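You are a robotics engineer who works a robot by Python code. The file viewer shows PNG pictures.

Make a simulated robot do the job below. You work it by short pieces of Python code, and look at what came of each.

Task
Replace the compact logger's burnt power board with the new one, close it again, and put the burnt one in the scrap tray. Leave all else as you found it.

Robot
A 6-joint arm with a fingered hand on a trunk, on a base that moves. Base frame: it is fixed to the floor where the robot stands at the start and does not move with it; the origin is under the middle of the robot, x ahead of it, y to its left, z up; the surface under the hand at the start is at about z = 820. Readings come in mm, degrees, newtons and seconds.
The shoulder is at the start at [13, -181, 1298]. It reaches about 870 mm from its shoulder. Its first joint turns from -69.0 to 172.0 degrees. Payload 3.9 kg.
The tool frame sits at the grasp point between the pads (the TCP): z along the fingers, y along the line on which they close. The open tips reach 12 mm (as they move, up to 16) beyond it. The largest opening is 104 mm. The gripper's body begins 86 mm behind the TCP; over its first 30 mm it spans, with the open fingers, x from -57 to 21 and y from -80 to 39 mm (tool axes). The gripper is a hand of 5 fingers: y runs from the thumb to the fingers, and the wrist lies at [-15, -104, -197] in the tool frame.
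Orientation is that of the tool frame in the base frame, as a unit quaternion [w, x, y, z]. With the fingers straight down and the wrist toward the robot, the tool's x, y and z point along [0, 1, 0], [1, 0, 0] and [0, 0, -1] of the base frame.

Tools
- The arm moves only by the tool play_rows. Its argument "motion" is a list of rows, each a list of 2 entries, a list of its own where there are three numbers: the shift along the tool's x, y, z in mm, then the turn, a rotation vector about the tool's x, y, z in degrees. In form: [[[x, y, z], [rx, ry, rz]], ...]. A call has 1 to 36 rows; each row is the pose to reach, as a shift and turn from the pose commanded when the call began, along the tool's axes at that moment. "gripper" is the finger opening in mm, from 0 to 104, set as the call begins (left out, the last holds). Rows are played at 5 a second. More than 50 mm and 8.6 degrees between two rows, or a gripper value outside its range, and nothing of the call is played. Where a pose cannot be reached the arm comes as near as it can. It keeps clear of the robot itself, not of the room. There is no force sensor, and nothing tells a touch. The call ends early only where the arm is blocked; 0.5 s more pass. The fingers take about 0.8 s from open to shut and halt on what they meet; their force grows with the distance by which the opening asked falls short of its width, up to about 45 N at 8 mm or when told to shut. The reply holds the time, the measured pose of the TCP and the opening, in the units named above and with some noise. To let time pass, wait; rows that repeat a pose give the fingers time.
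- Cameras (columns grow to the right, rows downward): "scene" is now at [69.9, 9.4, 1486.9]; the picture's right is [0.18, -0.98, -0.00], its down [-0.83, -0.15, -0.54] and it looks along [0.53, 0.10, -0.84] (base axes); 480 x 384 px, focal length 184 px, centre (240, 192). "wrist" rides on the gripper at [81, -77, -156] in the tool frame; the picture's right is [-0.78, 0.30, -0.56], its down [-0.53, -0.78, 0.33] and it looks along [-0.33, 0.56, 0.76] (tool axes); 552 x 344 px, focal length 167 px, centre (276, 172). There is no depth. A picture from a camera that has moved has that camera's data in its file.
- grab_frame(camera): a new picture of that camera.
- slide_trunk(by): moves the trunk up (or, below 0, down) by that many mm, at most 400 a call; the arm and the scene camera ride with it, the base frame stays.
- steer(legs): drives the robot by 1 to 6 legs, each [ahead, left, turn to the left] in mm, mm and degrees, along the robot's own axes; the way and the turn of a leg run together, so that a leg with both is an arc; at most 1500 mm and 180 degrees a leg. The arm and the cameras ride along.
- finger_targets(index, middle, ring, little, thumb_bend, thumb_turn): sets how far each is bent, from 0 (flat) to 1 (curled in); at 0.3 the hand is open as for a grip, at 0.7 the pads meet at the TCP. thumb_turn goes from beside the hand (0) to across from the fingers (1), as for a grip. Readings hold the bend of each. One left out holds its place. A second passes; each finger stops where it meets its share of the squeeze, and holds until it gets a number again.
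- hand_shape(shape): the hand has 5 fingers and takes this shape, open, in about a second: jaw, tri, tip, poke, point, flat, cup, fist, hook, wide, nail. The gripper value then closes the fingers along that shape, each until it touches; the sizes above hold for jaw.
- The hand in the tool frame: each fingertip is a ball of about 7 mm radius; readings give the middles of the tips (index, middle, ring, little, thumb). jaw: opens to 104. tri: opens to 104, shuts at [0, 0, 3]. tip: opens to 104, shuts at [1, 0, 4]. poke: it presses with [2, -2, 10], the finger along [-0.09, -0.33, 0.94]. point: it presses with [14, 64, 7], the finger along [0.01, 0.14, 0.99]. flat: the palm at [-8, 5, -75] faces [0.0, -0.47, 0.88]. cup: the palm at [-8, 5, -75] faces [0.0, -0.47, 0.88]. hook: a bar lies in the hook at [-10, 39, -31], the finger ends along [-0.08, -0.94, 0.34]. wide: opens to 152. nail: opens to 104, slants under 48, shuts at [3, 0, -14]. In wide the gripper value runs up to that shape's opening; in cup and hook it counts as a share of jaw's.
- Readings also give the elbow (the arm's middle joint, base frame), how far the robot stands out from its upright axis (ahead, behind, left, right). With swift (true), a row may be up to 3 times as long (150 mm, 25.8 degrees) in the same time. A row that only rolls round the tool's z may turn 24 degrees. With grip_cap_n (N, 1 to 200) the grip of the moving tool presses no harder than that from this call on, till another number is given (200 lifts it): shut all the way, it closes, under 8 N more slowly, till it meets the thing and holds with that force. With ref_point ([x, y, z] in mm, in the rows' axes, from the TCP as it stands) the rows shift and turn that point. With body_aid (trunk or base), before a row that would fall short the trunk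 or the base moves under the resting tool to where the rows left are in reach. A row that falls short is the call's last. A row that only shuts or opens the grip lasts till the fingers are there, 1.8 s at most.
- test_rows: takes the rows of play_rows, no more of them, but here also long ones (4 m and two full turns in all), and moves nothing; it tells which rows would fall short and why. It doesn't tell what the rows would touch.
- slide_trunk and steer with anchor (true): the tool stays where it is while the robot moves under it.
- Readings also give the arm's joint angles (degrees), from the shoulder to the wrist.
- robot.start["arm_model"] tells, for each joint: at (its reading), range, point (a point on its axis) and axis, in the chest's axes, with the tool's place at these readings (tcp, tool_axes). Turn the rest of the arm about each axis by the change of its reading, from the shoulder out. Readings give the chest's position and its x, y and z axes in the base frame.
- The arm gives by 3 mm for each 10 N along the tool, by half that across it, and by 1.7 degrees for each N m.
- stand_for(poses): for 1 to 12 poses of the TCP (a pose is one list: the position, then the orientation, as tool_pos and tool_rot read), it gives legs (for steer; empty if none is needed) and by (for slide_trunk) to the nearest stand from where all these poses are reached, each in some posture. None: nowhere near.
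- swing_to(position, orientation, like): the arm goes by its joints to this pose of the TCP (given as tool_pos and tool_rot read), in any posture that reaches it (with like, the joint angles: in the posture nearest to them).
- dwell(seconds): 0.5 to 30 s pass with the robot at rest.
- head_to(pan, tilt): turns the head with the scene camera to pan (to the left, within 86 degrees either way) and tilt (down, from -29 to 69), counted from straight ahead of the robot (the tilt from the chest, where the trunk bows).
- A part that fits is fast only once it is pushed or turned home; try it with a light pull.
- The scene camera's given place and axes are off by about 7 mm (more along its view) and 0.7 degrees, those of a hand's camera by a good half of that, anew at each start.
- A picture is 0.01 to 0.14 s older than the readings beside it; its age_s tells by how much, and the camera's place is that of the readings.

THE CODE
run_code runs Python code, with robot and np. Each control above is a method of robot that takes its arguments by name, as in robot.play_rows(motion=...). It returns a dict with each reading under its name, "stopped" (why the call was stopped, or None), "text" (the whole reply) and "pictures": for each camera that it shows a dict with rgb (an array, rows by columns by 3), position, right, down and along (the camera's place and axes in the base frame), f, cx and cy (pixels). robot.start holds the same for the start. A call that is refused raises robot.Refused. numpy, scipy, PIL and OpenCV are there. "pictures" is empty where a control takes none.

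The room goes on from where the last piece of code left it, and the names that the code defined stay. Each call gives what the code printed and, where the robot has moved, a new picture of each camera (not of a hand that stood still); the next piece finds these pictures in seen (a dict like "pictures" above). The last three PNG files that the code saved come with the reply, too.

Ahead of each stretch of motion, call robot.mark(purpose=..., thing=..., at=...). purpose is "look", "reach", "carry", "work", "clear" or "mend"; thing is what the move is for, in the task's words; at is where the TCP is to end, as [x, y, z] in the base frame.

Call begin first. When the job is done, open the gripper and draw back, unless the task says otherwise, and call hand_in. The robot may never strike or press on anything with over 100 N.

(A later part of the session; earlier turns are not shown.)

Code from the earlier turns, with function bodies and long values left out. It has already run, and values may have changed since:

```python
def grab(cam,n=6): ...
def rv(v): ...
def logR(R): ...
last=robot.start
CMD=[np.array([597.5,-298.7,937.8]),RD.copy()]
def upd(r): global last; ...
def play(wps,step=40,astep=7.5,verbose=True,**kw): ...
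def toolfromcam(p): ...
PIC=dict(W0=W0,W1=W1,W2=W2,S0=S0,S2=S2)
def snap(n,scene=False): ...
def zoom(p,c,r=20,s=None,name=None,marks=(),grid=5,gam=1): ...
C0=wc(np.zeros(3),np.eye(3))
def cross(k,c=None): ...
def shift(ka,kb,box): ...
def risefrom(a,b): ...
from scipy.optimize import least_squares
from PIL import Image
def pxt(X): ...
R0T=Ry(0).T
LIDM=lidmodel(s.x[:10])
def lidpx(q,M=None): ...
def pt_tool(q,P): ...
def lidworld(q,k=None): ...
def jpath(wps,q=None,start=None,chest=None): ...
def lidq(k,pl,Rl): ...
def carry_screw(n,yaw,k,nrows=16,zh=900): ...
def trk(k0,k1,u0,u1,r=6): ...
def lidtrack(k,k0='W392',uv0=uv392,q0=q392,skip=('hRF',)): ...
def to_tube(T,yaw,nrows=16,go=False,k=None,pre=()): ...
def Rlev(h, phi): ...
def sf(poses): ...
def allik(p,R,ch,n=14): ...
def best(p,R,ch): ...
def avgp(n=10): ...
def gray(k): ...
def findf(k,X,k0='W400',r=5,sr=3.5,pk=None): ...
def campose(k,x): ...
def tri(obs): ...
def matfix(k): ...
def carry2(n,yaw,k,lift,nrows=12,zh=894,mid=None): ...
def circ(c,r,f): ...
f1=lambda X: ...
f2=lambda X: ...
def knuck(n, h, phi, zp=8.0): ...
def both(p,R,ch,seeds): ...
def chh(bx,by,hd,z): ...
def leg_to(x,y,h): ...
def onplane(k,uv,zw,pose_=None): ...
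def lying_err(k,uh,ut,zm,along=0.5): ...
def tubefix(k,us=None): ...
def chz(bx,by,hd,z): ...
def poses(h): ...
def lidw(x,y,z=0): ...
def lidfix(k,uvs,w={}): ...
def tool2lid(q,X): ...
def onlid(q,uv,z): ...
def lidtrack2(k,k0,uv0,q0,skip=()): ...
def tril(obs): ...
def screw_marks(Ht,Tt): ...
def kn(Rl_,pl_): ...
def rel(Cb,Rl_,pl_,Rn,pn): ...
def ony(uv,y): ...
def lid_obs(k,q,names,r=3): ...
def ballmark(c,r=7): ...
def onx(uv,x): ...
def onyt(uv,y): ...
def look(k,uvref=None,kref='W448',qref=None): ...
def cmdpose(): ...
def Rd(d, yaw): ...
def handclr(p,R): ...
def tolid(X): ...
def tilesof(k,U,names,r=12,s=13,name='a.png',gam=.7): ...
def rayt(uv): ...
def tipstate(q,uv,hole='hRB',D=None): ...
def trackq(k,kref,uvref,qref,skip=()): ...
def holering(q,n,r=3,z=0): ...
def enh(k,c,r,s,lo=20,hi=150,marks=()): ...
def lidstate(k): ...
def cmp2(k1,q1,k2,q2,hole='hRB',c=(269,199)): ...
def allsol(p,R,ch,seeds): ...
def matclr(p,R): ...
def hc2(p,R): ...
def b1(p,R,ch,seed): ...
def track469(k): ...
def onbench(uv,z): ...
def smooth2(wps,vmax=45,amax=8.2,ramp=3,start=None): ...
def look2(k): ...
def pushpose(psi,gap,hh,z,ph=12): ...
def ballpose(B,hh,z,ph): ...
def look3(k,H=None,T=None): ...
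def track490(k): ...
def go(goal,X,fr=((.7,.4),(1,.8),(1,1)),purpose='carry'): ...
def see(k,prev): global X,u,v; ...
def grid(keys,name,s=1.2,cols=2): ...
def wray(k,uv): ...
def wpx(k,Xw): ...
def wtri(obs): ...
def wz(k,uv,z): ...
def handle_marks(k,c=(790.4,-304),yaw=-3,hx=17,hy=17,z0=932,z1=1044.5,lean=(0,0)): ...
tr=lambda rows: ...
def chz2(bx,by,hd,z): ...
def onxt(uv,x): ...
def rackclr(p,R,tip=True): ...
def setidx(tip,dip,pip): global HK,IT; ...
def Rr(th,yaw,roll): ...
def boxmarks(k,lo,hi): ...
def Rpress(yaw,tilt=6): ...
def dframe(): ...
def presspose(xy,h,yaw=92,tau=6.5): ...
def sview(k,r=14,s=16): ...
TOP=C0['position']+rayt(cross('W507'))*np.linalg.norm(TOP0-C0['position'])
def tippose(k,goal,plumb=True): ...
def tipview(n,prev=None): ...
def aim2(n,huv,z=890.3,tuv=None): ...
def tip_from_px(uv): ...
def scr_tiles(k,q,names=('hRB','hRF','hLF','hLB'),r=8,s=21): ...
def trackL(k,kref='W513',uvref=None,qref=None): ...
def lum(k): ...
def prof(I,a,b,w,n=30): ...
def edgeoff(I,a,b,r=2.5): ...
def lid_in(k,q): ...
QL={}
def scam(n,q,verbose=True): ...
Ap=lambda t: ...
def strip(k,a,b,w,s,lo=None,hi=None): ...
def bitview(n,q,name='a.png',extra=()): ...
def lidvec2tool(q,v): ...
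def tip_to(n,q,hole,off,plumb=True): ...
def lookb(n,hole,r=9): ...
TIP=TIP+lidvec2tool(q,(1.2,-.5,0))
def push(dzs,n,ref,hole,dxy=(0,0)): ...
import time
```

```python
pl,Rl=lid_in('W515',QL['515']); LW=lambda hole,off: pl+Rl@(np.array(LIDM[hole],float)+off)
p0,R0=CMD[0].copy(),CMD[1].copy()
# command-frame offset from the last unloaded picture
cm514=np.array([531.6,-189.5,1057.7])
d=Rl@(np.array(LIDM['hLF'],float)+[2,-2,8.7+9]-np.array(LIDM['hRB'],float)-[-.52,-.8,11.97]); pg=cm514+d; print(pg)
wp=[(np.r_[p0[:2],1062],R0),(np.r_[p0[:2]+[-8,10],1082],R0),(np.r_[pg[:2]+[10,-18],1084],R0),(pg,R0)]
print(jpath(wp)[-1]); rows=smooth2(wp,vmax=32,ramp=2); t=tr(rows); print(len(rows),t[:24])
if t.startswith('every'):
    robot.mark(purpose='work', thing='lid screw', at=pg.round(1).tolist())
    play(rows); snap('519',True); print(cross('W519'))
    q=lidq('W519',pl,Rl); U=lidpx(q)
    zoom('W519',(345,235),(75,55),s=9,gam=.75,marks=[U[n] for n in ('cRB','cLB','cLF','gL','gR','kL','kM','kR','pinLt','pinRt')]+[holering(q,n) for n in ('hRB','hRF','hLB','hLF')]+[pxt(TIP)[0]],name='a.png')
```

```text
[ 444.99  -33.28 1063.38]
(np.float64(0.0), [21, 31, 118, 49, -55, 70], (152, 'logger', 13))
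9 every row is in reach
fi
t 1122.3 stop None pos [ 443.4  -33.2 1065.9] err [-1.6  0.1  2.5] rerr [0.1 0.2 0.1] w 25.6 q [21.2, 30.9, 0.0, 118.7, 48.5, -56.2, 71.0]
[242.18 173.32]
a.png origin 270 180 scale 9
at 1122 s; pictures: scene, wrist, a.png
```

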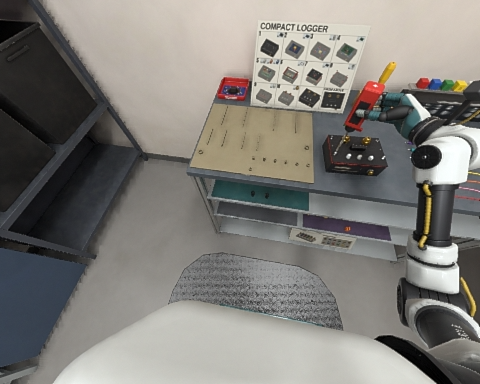

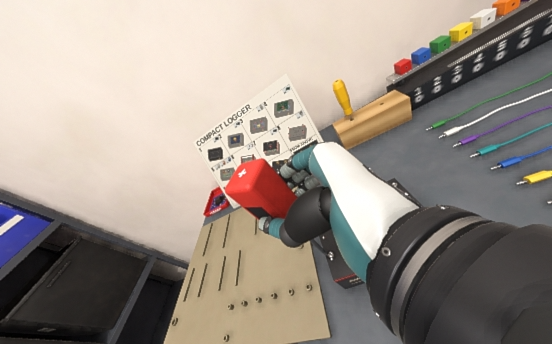

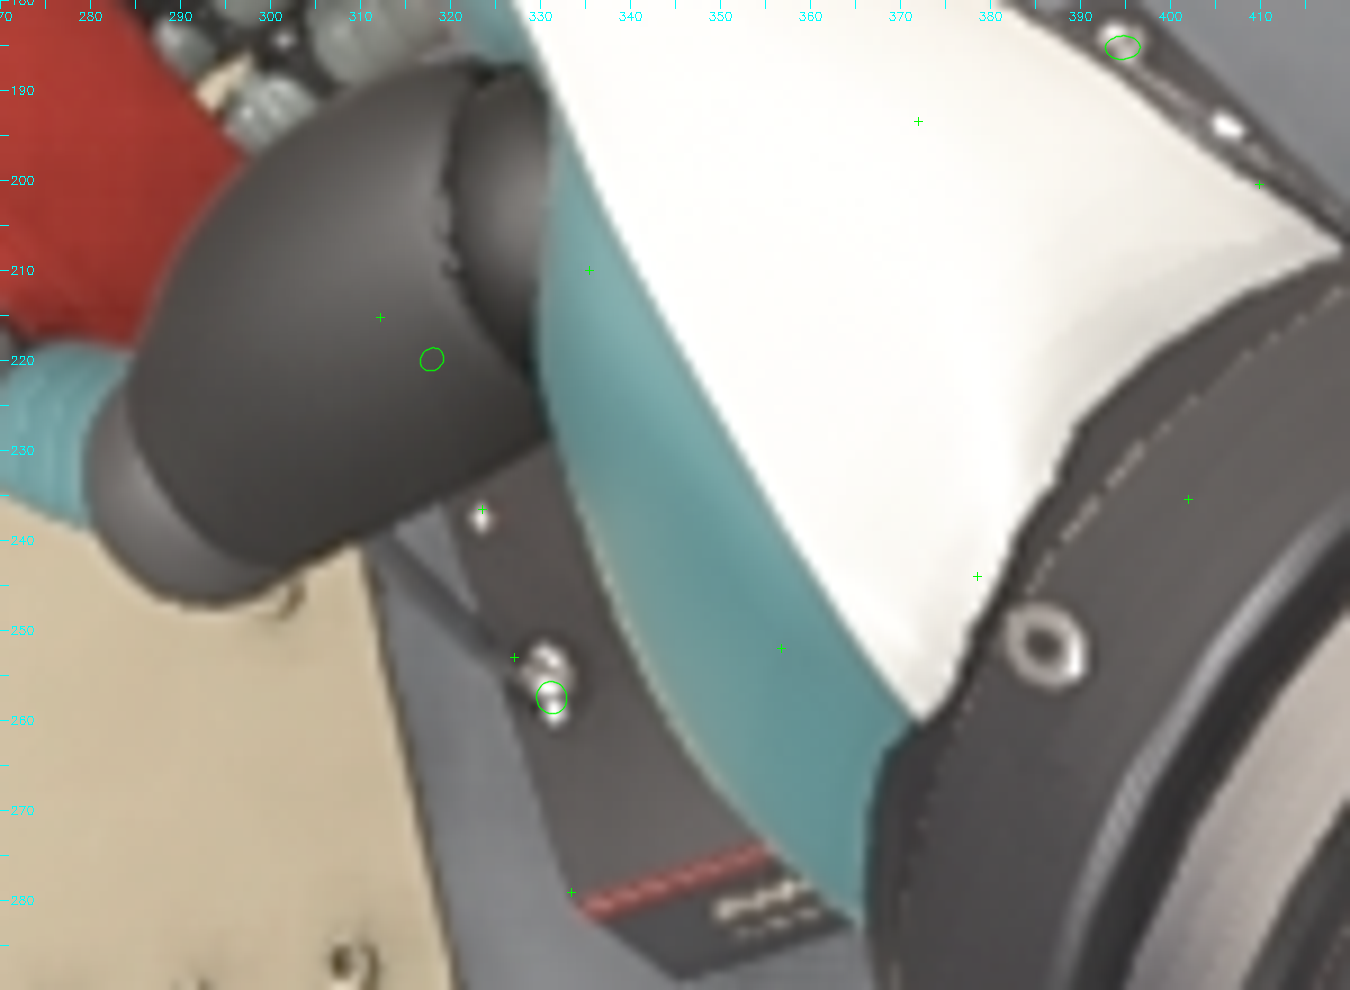

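```python
LIDM['tRB']=(LIDM['hRB'][0],-81.,3.2)
def lidfit2(k,uvs,edges,qprior,sig=(1.5,1.5,1.0,.3)):
    I=lum(k); q=np.array(qprior,float); P=np.array([LIDM[n] for n in uvs],float); UU=np.array(list(uvs.values()),float)
    pj=lambda x,Pn: pxt((np.atleast_2d(np.array(Pn,float))@rv(x[3:]).T)@R0T.T+x[:3])
    for it in range(3):
        EL=[]
        if it:
            for a,b,r in edges:
                A_,B_=pj(q,a)[0],pj(q,b)[0]; o,nn=edgeoff(I,A_,B_,r); EL.append(((np.array(a)+b)/2,(A_+B_)/2+o*nn,nn))
        def f(x):
            dl=(R0T@rv(qprior[3:])).T@(x[:3]-qprior[:3])
            return np.r_[((pj(x,P)-UU)/.3).ravel(),[(pj(x,m)[0]-u_)@nn/.15 for m,u_,nn in EL],dl/np.array([sig[0],sig[1],sig[2]])/(3 if it==0 else 1.5),logR(rv(x[3:])@rv(qprior[3:]).T)/sig[3]]
        s=least_squares(f,q); q=s.x
    print(k,'res',s.fun.round(1)); return q
EDG={'hLF':[((-8,89.6,0),(3,89.6,0),1.6),((-45,89.6,0),(-60,89.6,0),1.6)]}
q=lidfit2('W519',{'pinLt':(323.4,237.3),'cLF':(333.3,280.2),'tRB':(394.7,184.5),'bLF':(345.5,288.8)},EDG['hLF'],lidq('W519',pl,Rl)); lidworld(q,'W519'); QL['519']=q
def showb(n,hole,r=9):
    q=QL[n]; S_=scam(n,q); k='W'+n
    print('cross',cross(k).round(2),'tip-hole',(tool2lid(q,TIP)-LIDM[hole]).round(2),'tip px',pxt(TIP)[0].round(2),'upright head px',pxt(pt_tool(q,np.array(LIDM[hole],float)+[0,0,8.7]))[0].round(2))
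    c=lidpx(q)[hole]-[2.5,2.5]; hs=S_(np.array(LIDM[hole],float)+[0,0,8.7])
    ims=[zoom(k,c,(r,r),s=20,grid=1,gam=.75),zoom(k,c,(r,r),s=20,grid=1,gam=.75,marks=[holering(q,hole,2,0),holering(q,hole,4,8.7),pxt(TIP)[0]]),zoom('S'+n,hs+[1,-2],(r,r),s=20,grid=1,gam=.7,marks=[hs,S_(LIDM[hole])])]
    A1=strip(k,pxt(Ap(.3))[0],pxt(TIP)[0],4.5,38); A2=strip('S'+n,S_(tool2lid(q,Ap(.33))),S_(tool2lid(q,TIP)),3,38); top=np.hstack(ims)
    Wd=max(A1.shape[1],A2.shape[1],top.shape[1]); pad=lambda a:np.pad(a,((0,4),(0,Wd-a.shape[1]),(0,0)))
    Image.fromarray(np.vstack([pad(top),pad(A1),pad(A2)])).save('a.png')
TOP=C0['position']+rayt(cross('W519'))*(np.linalg.norm(TOP-C0['position'])-1); print(np.linalg.norm(TOP-TIP))
showb('519','hLF')
```

```text
W519 res [ 0.7 -0.3  0.3 -0.2 -0.1  0.4 -0.7  0.2 -0.8 -0.7 -0.7  0.2  0.5 -0.5 -0.2  0.1]
  lid world [ 476.  -110.4  880.8] [-0.2  0.   3.1] corner z {'cLF': 880.5, 'cRF': 881.1, 'cLB': 880.4, 'cRB': 881.0}
222.20630507034411
 scene off [ 1.03 -0.51] res [-0.04  0.01 -0.02  0.    0.05]
cross [242.18 173.32] tip-hole [ 2.38 -0.74 18.54] tip px [327.17 253.07] upright head px [329.37 256.58]
at 1122 s; pictures: a.png
```

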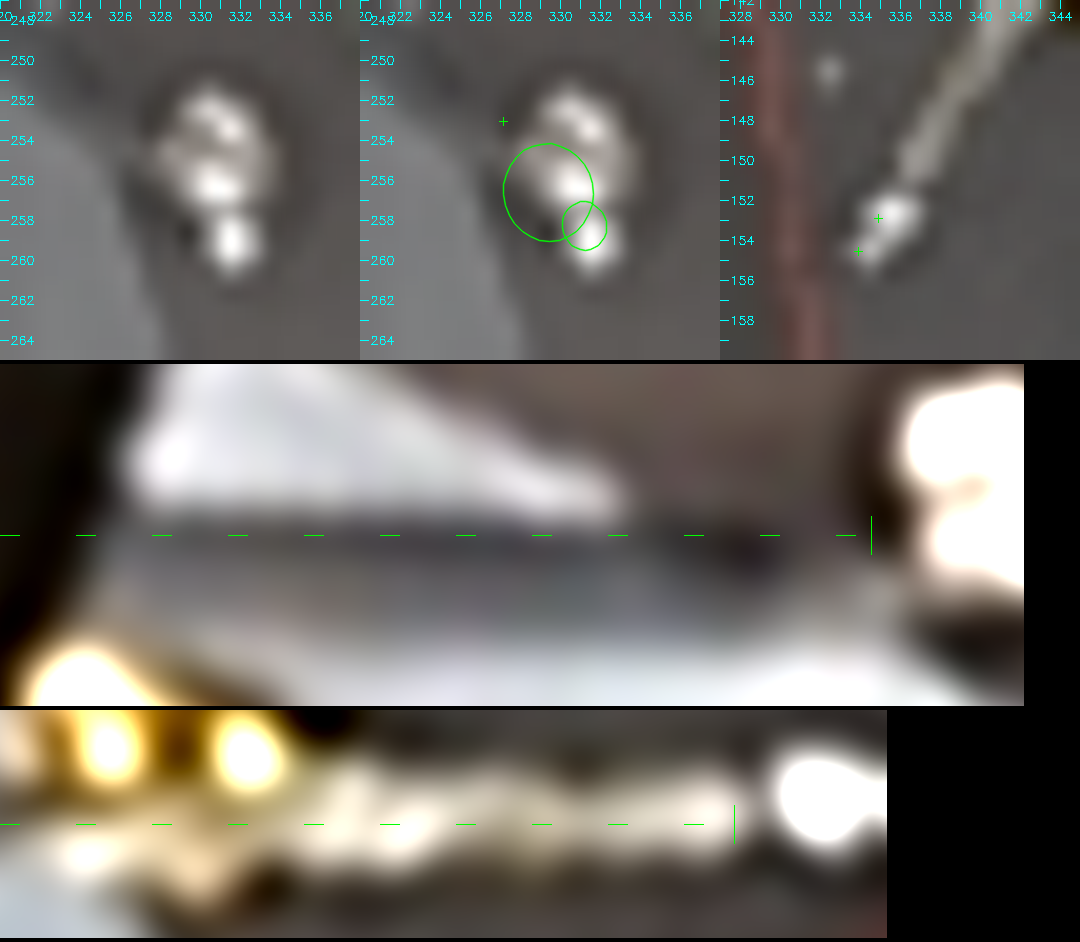

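```python
def fixtip(n,ow,os_,dz=0):
    """ow, os_: offset (px, downward in the strips) of the bit's centre line at the tip"""
    global TIP
    q=QL[n]; S_=scam(n,q,False); X0=tool2lid(q,TIP); rows=[]
    for F in (lambda X: pxt(pt_tool(q,X))[0],S_):
        d=F(X0)-F(tool2lid(q,Ap(.3))); d/=np.linalg.norm(d); nn=np.array([-d[1],d[0]]); rows.append([(F(X0+e)-F(X0))@nn for e in np.eye(3)[:2]])
    dd=np.linalg.solve(np.array(rows),[ow,os_]); TIP=pt_tool(q,X0+[*dd,dz]); print('tip shift',dd.round(2),'px',pxt(TIP)[0].round(2))
def headpos(n,hole,uv,z=8.2):
    q=QL[n]; o=tool2lid(q,C0['position']); d=tool2lid(q,C0['position']+rayt(uv))-o; return o+d*(z-o[2])/d[2]-LIDM[hole]
fixtip('519',1.35,-.25); h=headpos('519','hLF',(330.7,254.4)); print('head',h); showb('519','hLF')
```

```text
tip shift [-3.21  0.86] px [327.35 255.11]
head [ 2.8 -3.4  8.2]
 scene off [ 1.03 -0.51] res [-0.04  0.01 -0.02  0.    0.05]
cross [242.18 173.32] tip-hole [-0.83  0.12 18.54] tip px [327.35 255.11] upright head px [329.37 256.58]
at 1122 s; pictures: a.png
```

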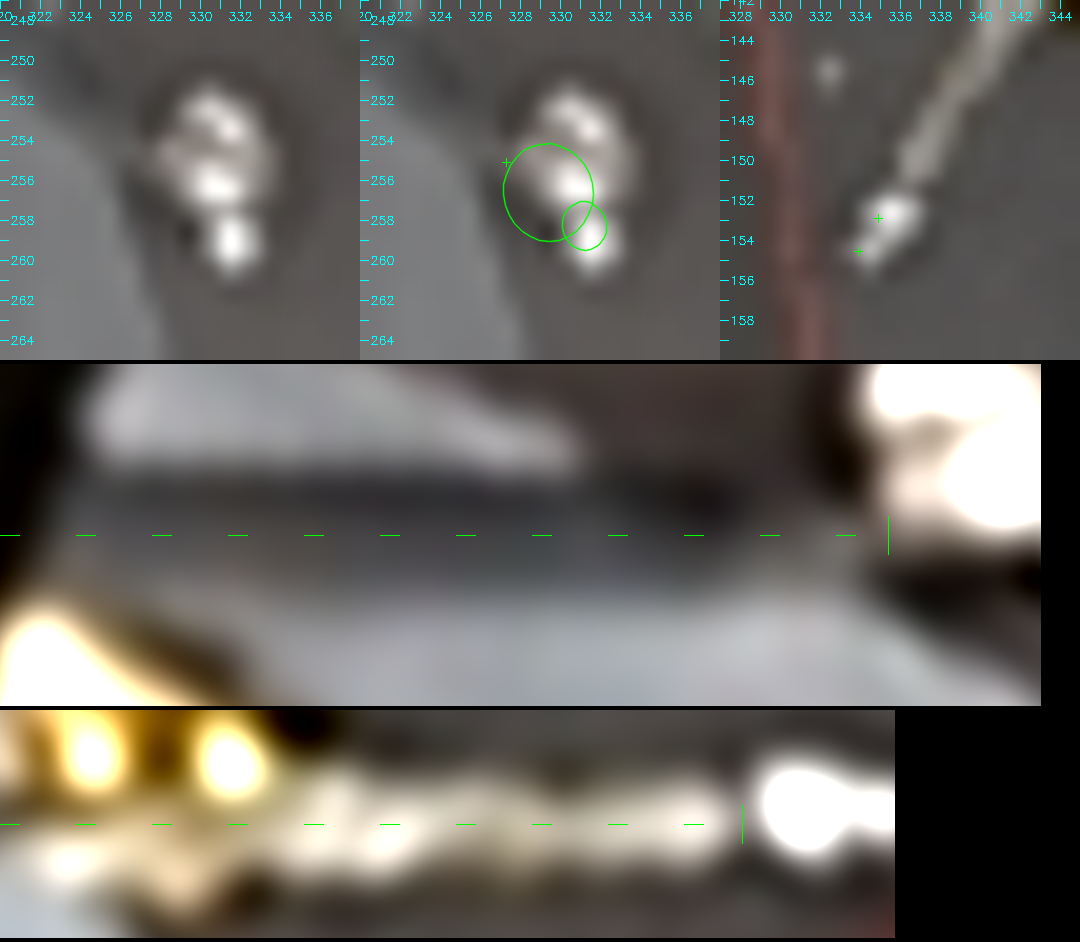

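```python
fixtip('519',0,.3,dz=.5)
LF519={'pinLt':(323.4,237.3),'cLF':(333.3,280.2),'tRB':(394.7,184.5),'bLF':(345.5,288.8)}
def lookg(n,hole,ref,uvref,edges):
    snap(n,True); k='W'+n; qref=QL[ref]; plw,Rlw=lid_in('W'+ref,qref); q0=lidq(k,plw,Rlw); U=lidpx(q0); U0=lidpx(qref); o={}
    for m in uvref:
        try: c,uu=trk('W'+ref,k,uvref[m],U[m]+np.array(uvref[m])-U0[m],r=5)
        except Exception as e: continue
        if c>0.8: o[m]=uu-(np.array(uvref[m])-U0[m])
    print(list(o)); QL[n]=lidfit2(k,o,edges,q0); showb(n,hole); return QL[n]
pg,Rg=tip_to('519',QL['519'],'hLF',[1.7,-2.0,12.3],plumb=False)
p,R=toolfromcam(PIC['W519']); print('axis',R@(TIP-TOP)/221, pg-CMD[0])
p0=CMD[0].copy(); play([(p0+(pg-p0)*np.array(f),Rg,60) for f in ((.7,.7,.3),(1,1,.75),(1,1,1))]); q=lookg('520','hLF','519',LF519,EDG['hLF'])
```

```text
tip shift [1.   0.55] px [326.74 254.53]
axis [-0.01  0.   -1.  ] [ 1.66 -2.6  -6.73]
t 1123.3 stop None pos [ 445.6  -35.5 1058.1] err [-1.   0.4  1.5] rerr [0.1 0.2 0.1] w 25.5 q [20.7, 31.2, 0.0, 117.7, 49.3, -54.9, 69.9]
['pinLt', 'cLF', 'tRB', 'bLF']
W520 res [ 0.5  0.  -0.7 -0.  -0.3  0.2  0.2  0.1 -0.3 -0.5  0.1 -0.2  0.6  0.2 -0.4 -0.1]
 scene off [ 0.76 -0.29] res [-0.    0.    0.   -0.    0.01]
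cross [241.4  173.82] tip-hole [ 1.79 -2.43 11.77] tip px [326.74 254.53] upright head px [326.48 256.69]
at 1123 s; pictures: scene, wrist, a.png
```

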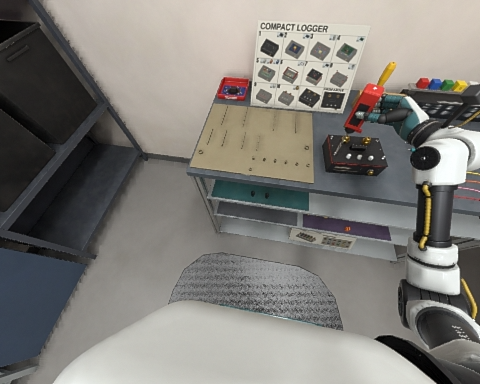

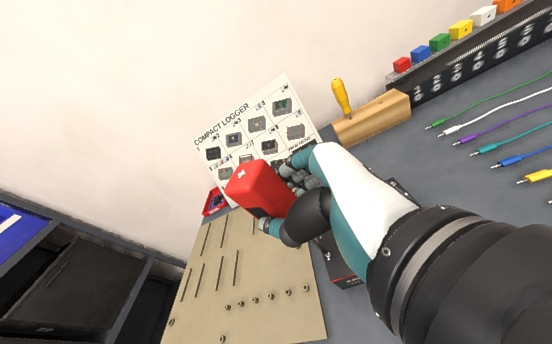

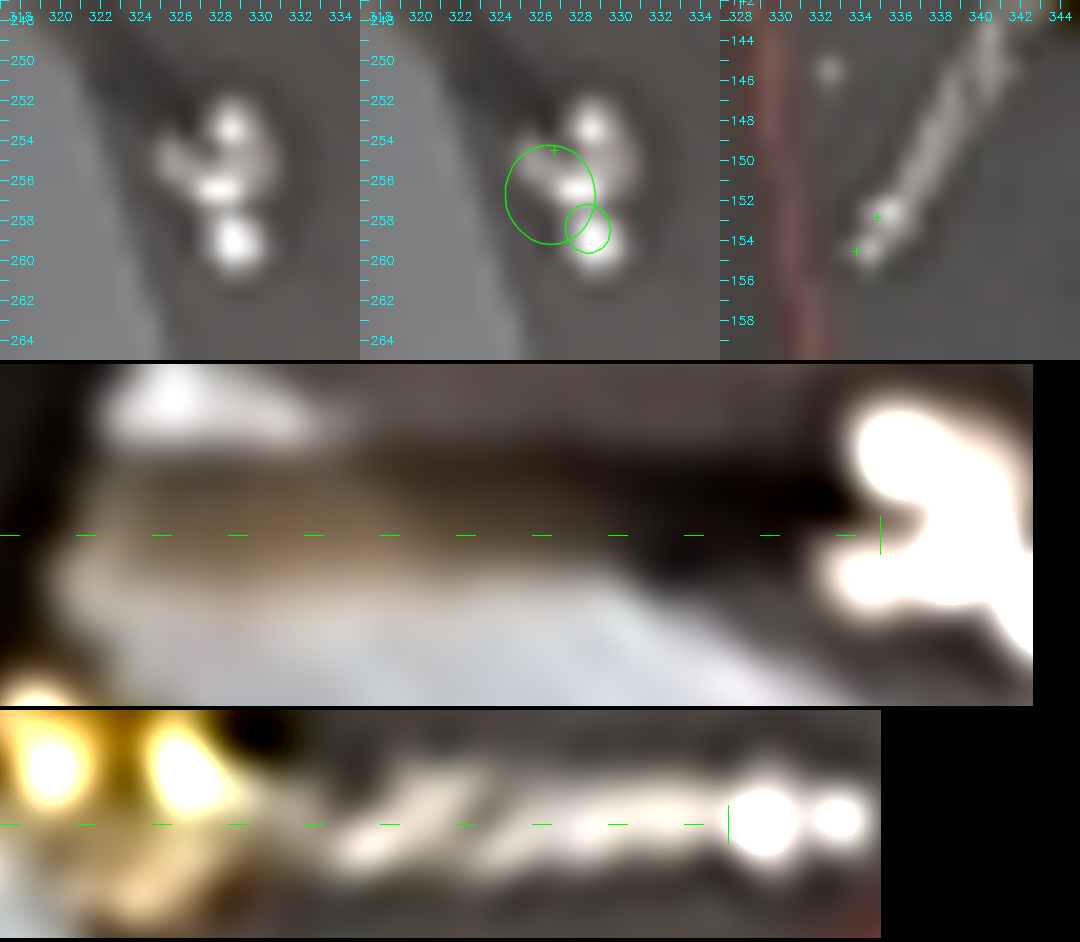

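```python
fixtip('520',-.35,0); print(tool2lid(QL['520'],TIP)-LIDM['hLF'])
p0,R0=CMD[0].copy(),CMD[1].copy()
play([(p0+np.array(d),R0,60) for d in ((-.4,.6,-1.5),(-.6,.9,-3),(-.7,1.0,-4),(-1.3,1.8,-4.2),(-2,2.7,-4.2),(-2.4,3.2,-4.2))]); q=lookg('521','hLF','519',LF519,EDG['hLF']); print(risefrom('S520','S521'))
```

```text
tip shift [ 0.61 -0.34] px [326.81 254.11]
[ 2.4  -2.78 11.77]
t 1125.4 stop None pos [ 443.   -32.5 1053.3] err [-1.2  0.2  0.9] rerr [0.1 0.2 0.1] w 25.5 q [19.9, 30.7, 0.0, 118.3, 48.7, -54.7, 69.9]
['cLF', 'bLF']
W521 res [-0.1 -0.1  0.4  0.1 -0.5 -0.2  0.1 -0.5 -0.1  0.2 -0.4 -0.2]
 scene off [ 0.78 -0.46] res [-0.07  0.03  0.01 -0.01  0.03]
cross [241.41 173.81] tip-hole [0.33 0.52 6.76] tip px [326.81 254.11] upright head px [326.72 253.79]
-6.1
at 1125 s; pictures: scene, wrist, a.png
```

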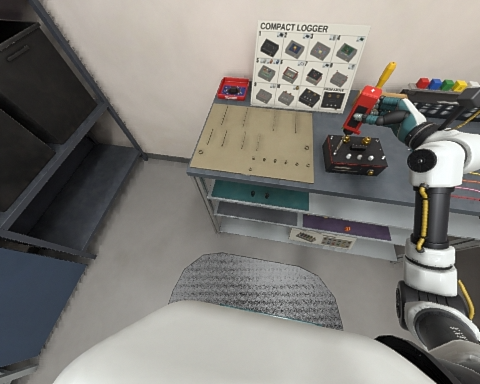

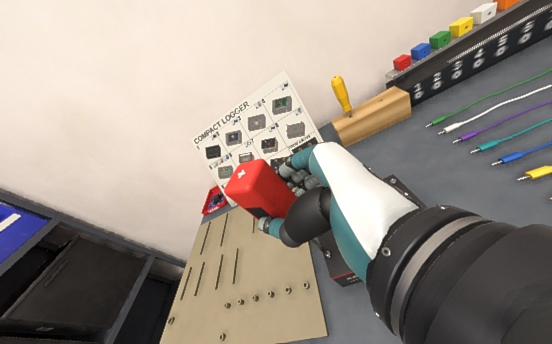

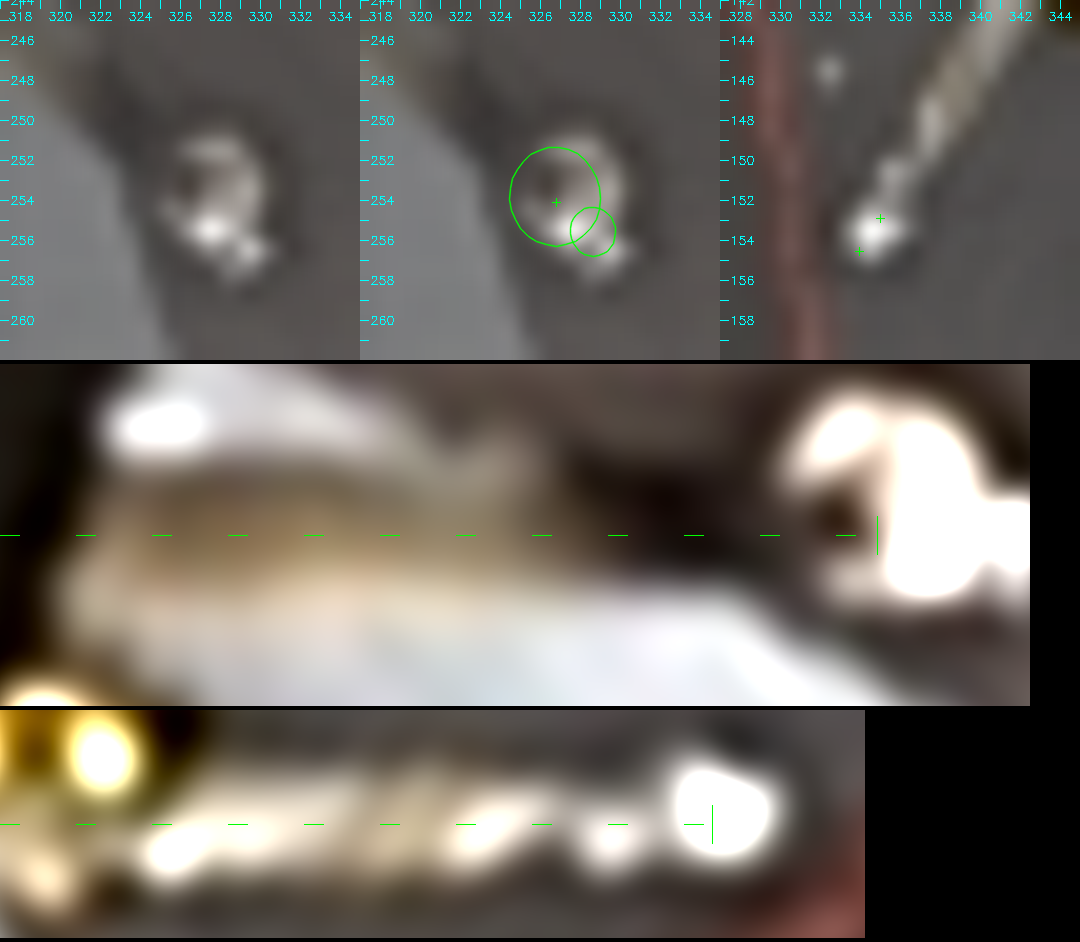

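```python
p0,R0=CMD[0].copy(),CMD[1].copy()
play([(p0+np.array(d),R0,60) for d in ((-.1,.7,-.3),(-.1,.8,-1.3),(-.1,.6,-2.5))]); q=lookg('522','hLF','519',LF519,EDG['hLF']); print(risefrom('S521','S522'))
```

```text
t 1126.2 stop None pos [ 444.   -33.5 1051. ] err [-0.1 -1.4  1.1] rerr [-0.  -0.   0.1] w 25.5 q [19.8, 30.4, 0.0, 117.9, 48.7, -54.5, 69.4]
['cLF', 'bLF']
W522 res [ 0.1 -0.1 -0.1  0.2 -0.7 -0.5  0.4 -0.7 -0.1 -0.1 -0.6 -0.2]
 scene off [ 0.6  -0.38] res [-0.07  0.03  0.07 -0.06 -0.04]
cross [241.07 173.39] tip-hole [0.46 0.49 6.68] tip px [326.81 254.11] upright head px [326.71 253.85]
-1.0
at 1126 s; pictures: scene, wrist, a.png
```

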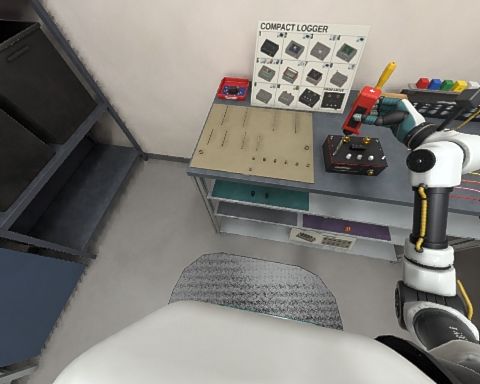

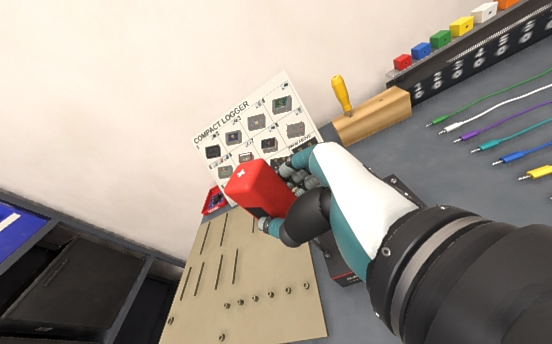

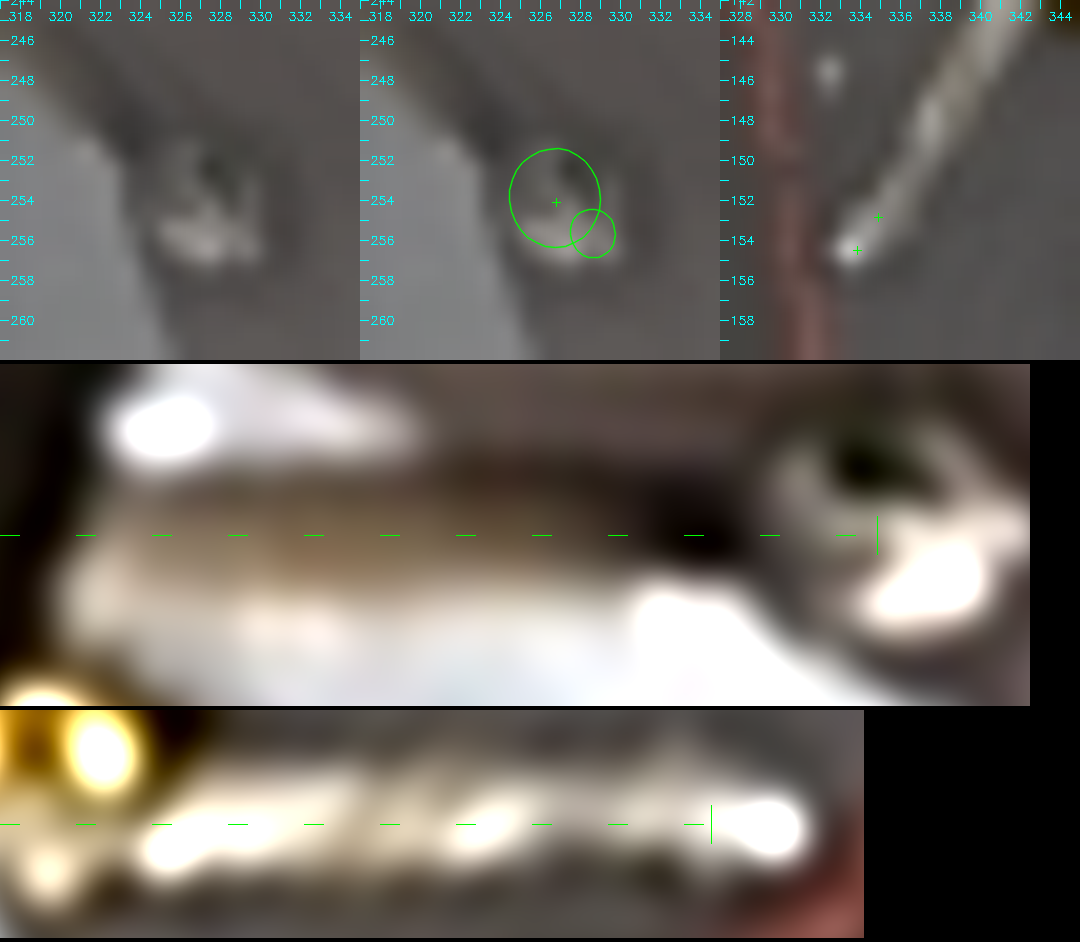

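```python
def push2(dzs,n,ref,hole,lref,uvref,edges,dxy=(0,0)):
    p0,R0=CMD[0].copy(),CMD[1].copy()
    play([(p0+[dxy[0]*min(1,(i+1)/3),dxy[1]*min(1,(i+1)/3),-z],R0,60) for i,z in enumerate(dzs)]); q=lookg(n,hole,lref,uvref,edges)
    print('cmd z',CMD[0][2].round(1),'nose rise',risefrom('S'+ref,'S'+n),'tips',last['fingertips'][0],last['fingertips'][4]); return q
q=push2([2,4,5.5,6.5,7,7.3,7.6,8,8.3,8.6],'523','522','hLF','519',LF519,EDG['hLF'])
```

```text
t 1128.5 stop None pos [ 442.3  -34.2 1047.9] err [-1.8 -2.1  6.6] rerr [ 0.1 -0.7  0.2] w 25.6 q [19.1, 30.6, 0.0, 117.6, 49.1, -53.0, 68.6]
['cLF', 'bLF']
W523 res [-0.8 -0.3  0.5  0.5 -0.4 -0.6  0.3 -0.3 -0.2  0.3 -0.4  0.1]
 scene off [ 0.45 -1.57] res [ 1.07 -0.39  0.02  0.01 -0.14]
cross [239.56 172.28] tip-hole [ 1.35 -0.02  2.33] tip px [326.81 254.11] upright head px [325.61 253.53]
cmd z 1041.3 nose rise -2.1 tips [8.2, 21.6, 4.6] [1.9, -28.4, 2.6]
at 1129 s; pictures: scene, wrist, a.png
```

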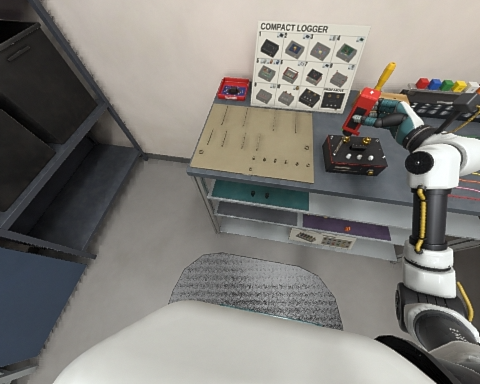

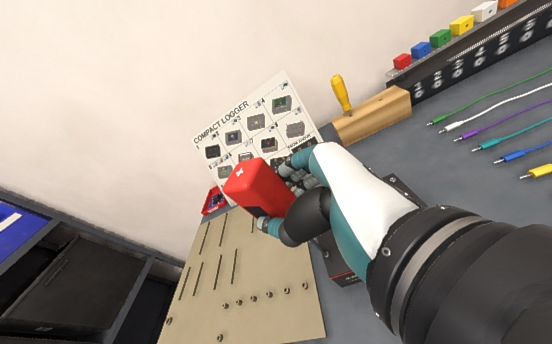

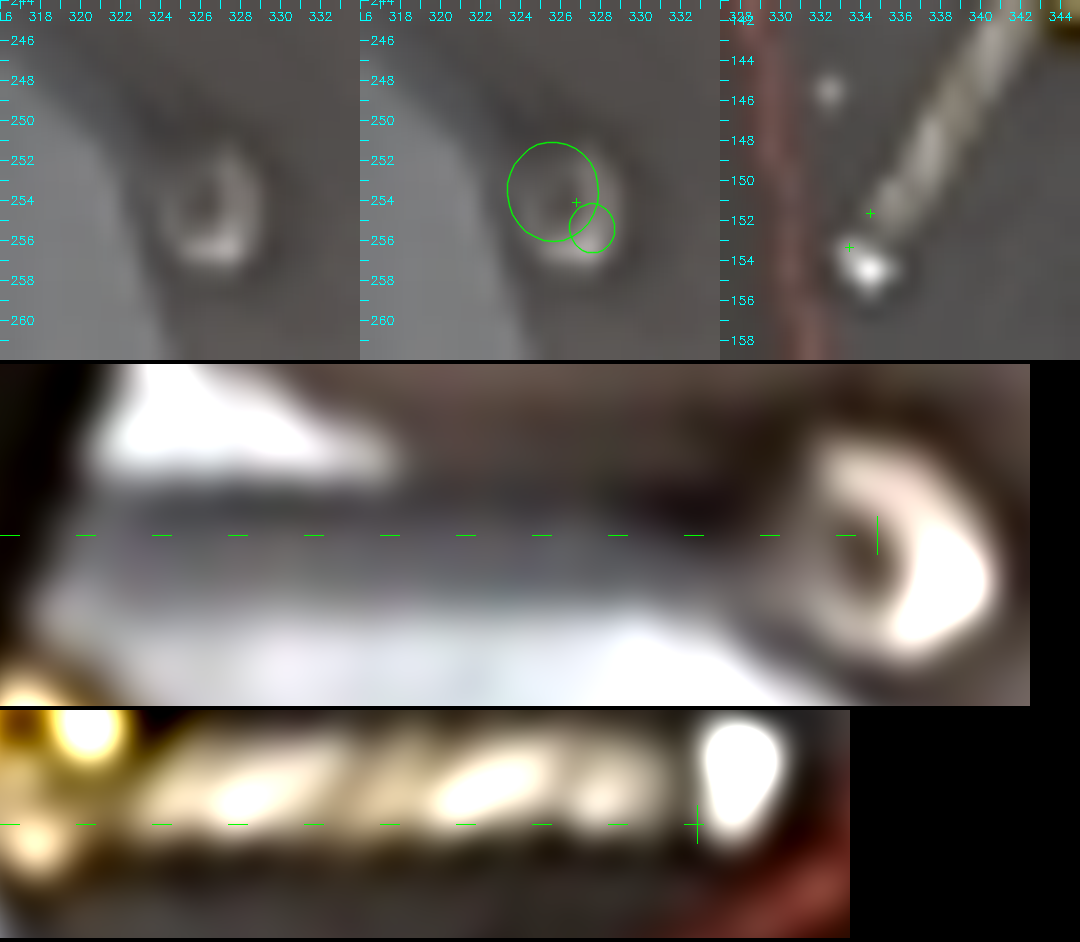

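```python
q=push2([.2,.4,.6,.8,1,1.2,1.4,1.6],'524','522','hLF','519',LF519,EDG['hLF']); print(risefrom('S523','S524'))
```

```text
t 1133.0 stop None pos [ 442.3  -33.3 1046. ] err [-1.8 -1.2  6.3] rerr [ 0.2 -0.5  0.5] w 25.5 q [18.8, 30.7, 0.0, 117.6, 49.5, -52.8, 68.4]
['cLF', 'bLF']
W524 res [-0.5 -0.1  0.7  0.1 -0.5 -0.3  0.3 -0.6 -0.2  0.3 -0.4 -0.1]
 scene off [ 0.33 -1.48] res [ 0.97 -0.35  0.    0.02 -0.09]
cross [239.42 172.24] tip-hole [-0.07  0.88  0.07] tip px [326.81 254.11] upright head px [325.32 252.04]
cmd z 1039.7 nose rise -4.5 tips [8.2, 21.6, 4.6] [0.8, -27.5, 3.2]
-1.6
at 1134 s; pictures: scene, wrist, a.png
```

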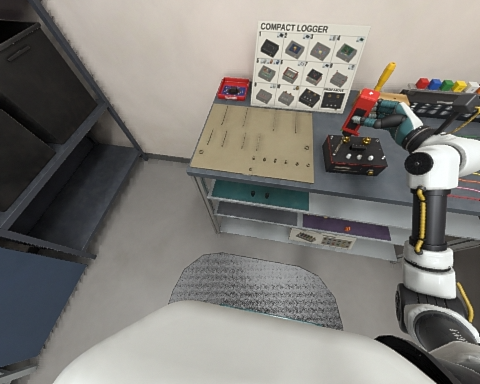

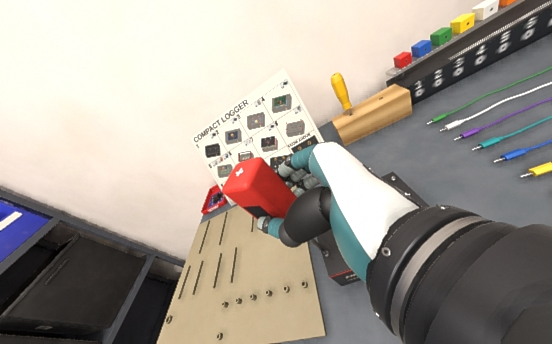

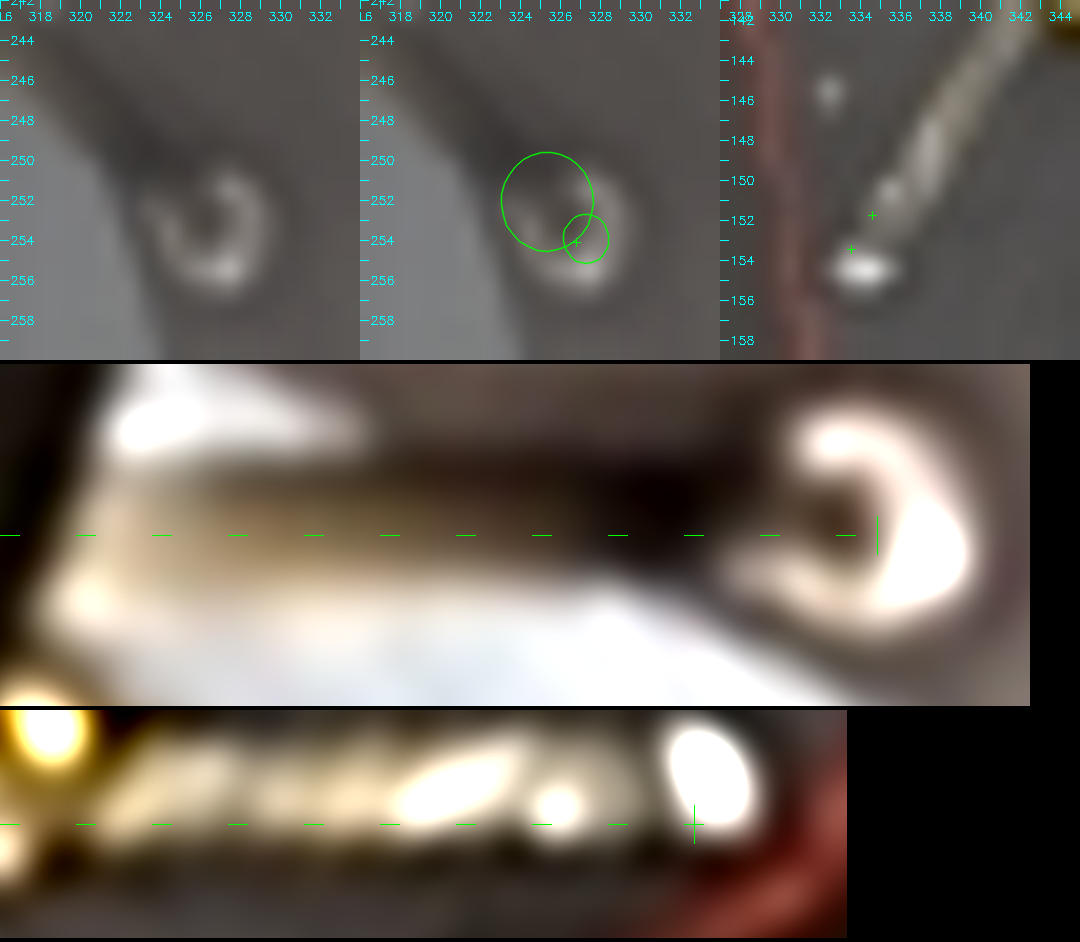

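```python
r=upd(robot.dwell(seconds=0.5)); snap('525',True); print(r['clock'],r['tool_pos'],risefrom('S524','S525'),cross('W525'))
Image.fromarray(np.hstack([enh('W'+k,(326,253),(8,8),24,lo=30,hi=200) for k in ('524','525','518')])).save('a.png')
```

```text
1136.5 [441.1, -33.2, 1044.1] -0.0 [239.31 172.  ]
at 1137 s; pictures: scene, wrist, a.png
```

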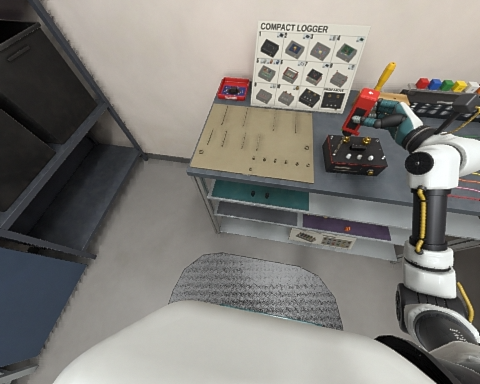

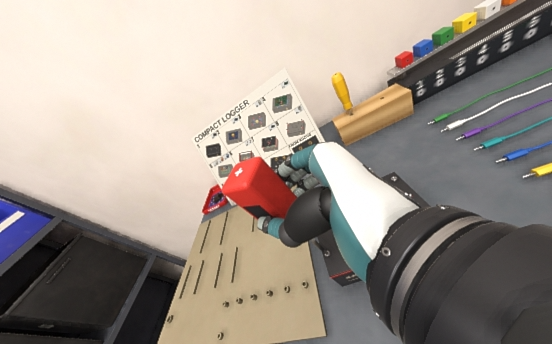

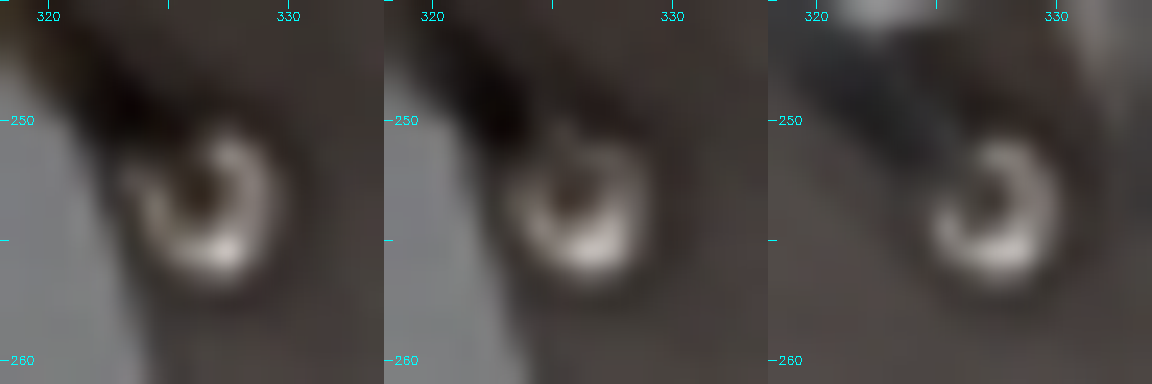

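```python
p0,R0=CMD[0].copy(),CMD[1].copy()
cm522=np.array([444.1,-32.1,1049.9]); pg=cm522+Rl@(np.array(LIDM['hLB'],float)-LIDM['hLF'])+[-1,0,6]; print(pg)
wp=[(np.r_[p0[:2],1060],R0),(np.r_[p0[:2]+[12,1],1068],R0),(np.r_[pg[:2]-[12,1],1068],R0),(pg,R0)]
rows=smooth2(wp,vmax=24,ramp=2); t=tr(rows); print(len(rows),t[:24])
SF=scam('514',QL['514']); scam0=scam
def scam(n,q,verbose=True):
    d=shift('S514','S'+n,(343,151,376,163))
    if verbose: print(' scene shift',d.round(2))
    return lambda X: SF(X)+d
if t.startswith('every'):
    robot.mark(purpose='work', thing='lid screw', at=pg.round(1).tolist())
    play(rows); snap('526',True); print(cross('W526'))
    q=lidq('W526',pl,Rl); U=lidpx(q)
    zoom('W526',(345,275),(65,55),s=9,gam=.75,marks=[U[n] for n in ('cRB','cLB','cLF','gL','gR','kL','kM','kR','pinLt','pinRt','tRB')]+[holering(q,n) for n in ('hRB','hRF','hLB','hLF')]+[pxt(TIP)[0]],name='a.png')
```

```text
[ 523.27  -27.62 1055.86]
7 every row is in reach
fi
 scene off [ 0.78 -0.52] res [ 0.01 -0.01  0.11 -0.1  -0.05]
t 1141.1 stop None pos [ 523.   -27.4 1056.4] err [-0.3  0.2  0.5] rerr [0.1 0.1 0.2] w 25.6 q [34.4, 20.3, 0.0, 100.5, 47.5, -58.5, 58.3]
[241.23 172.98]
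a.png origin 280 220 scale 9
at 1141 s; pictures: scene, wrist, a.png
```

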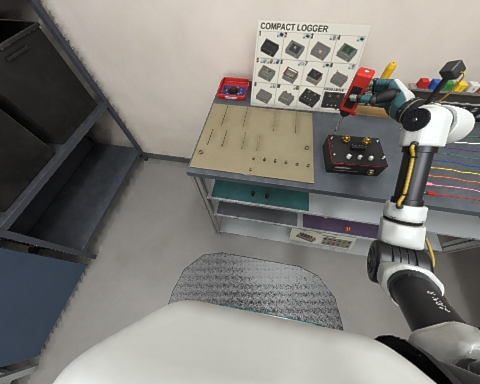

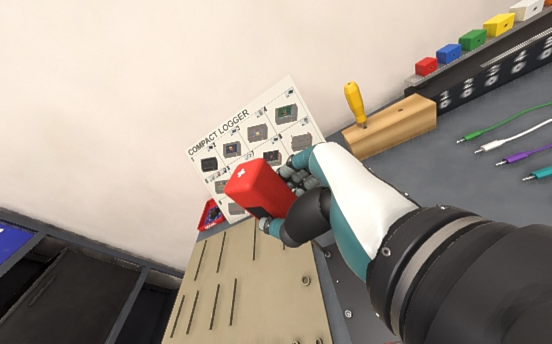

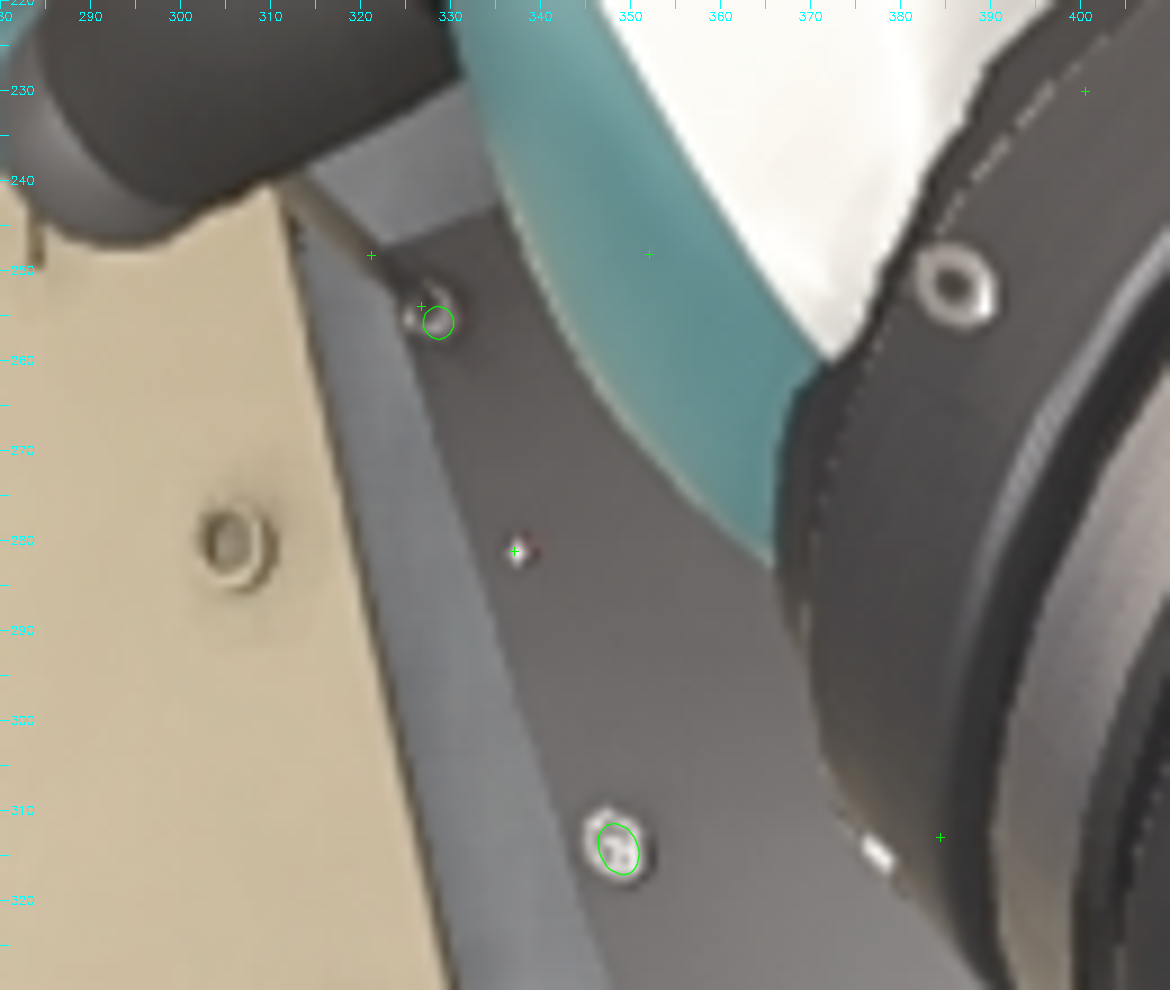

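```python
LIDM['tLF']=(LIDM['hLF'][0],81.,3.2)
EDG['hLB']=[((35,89.6,0),(15,89.6,0),1.6),((0,89.6,0),(-30,89.6,0),1.6),((64.6,80,0),(64.6,68,0),1.8)]
LB526={'pinLt':(337.3,281.2),'tLF':(348.1,313.8)}
QL['526']=lidfit2('W526',LB526,EDG['hLB'],lidq('W526',pl,Rl)); lidworld(QL['526'],'W526')
TOP=C0['position']+rayt(cross('W526'))*(np.linalg.norm(TOP-C0['position'])-.7); TIP=TOP+(TIP-TOP)*220.5/np.linalg.norm(TOP-TIP)
showb('526','hLB')
```

```text
W526 res [ 0.5 -0.7  0.7 -0.4  0.5  0.4  0.5 -0.  -0.3  0.4  0.1 -0.3  0.1]
  lid world [ 477.4 -111.5  880.6] [-0.  -0.   3.1] corner z {'cLF': 880.5, 'cRF': 880.7, 'cLB': 880.6, 'cRB': 880.7}
 scene shift [ 0.28 -0.  ]
cross [241.23 172.98] tip-hole [-0.76  0.43 11.82] tip px [326.3  253.62] upright head px [327.06 253.74]
at 1141 s; pictures: a.png
```

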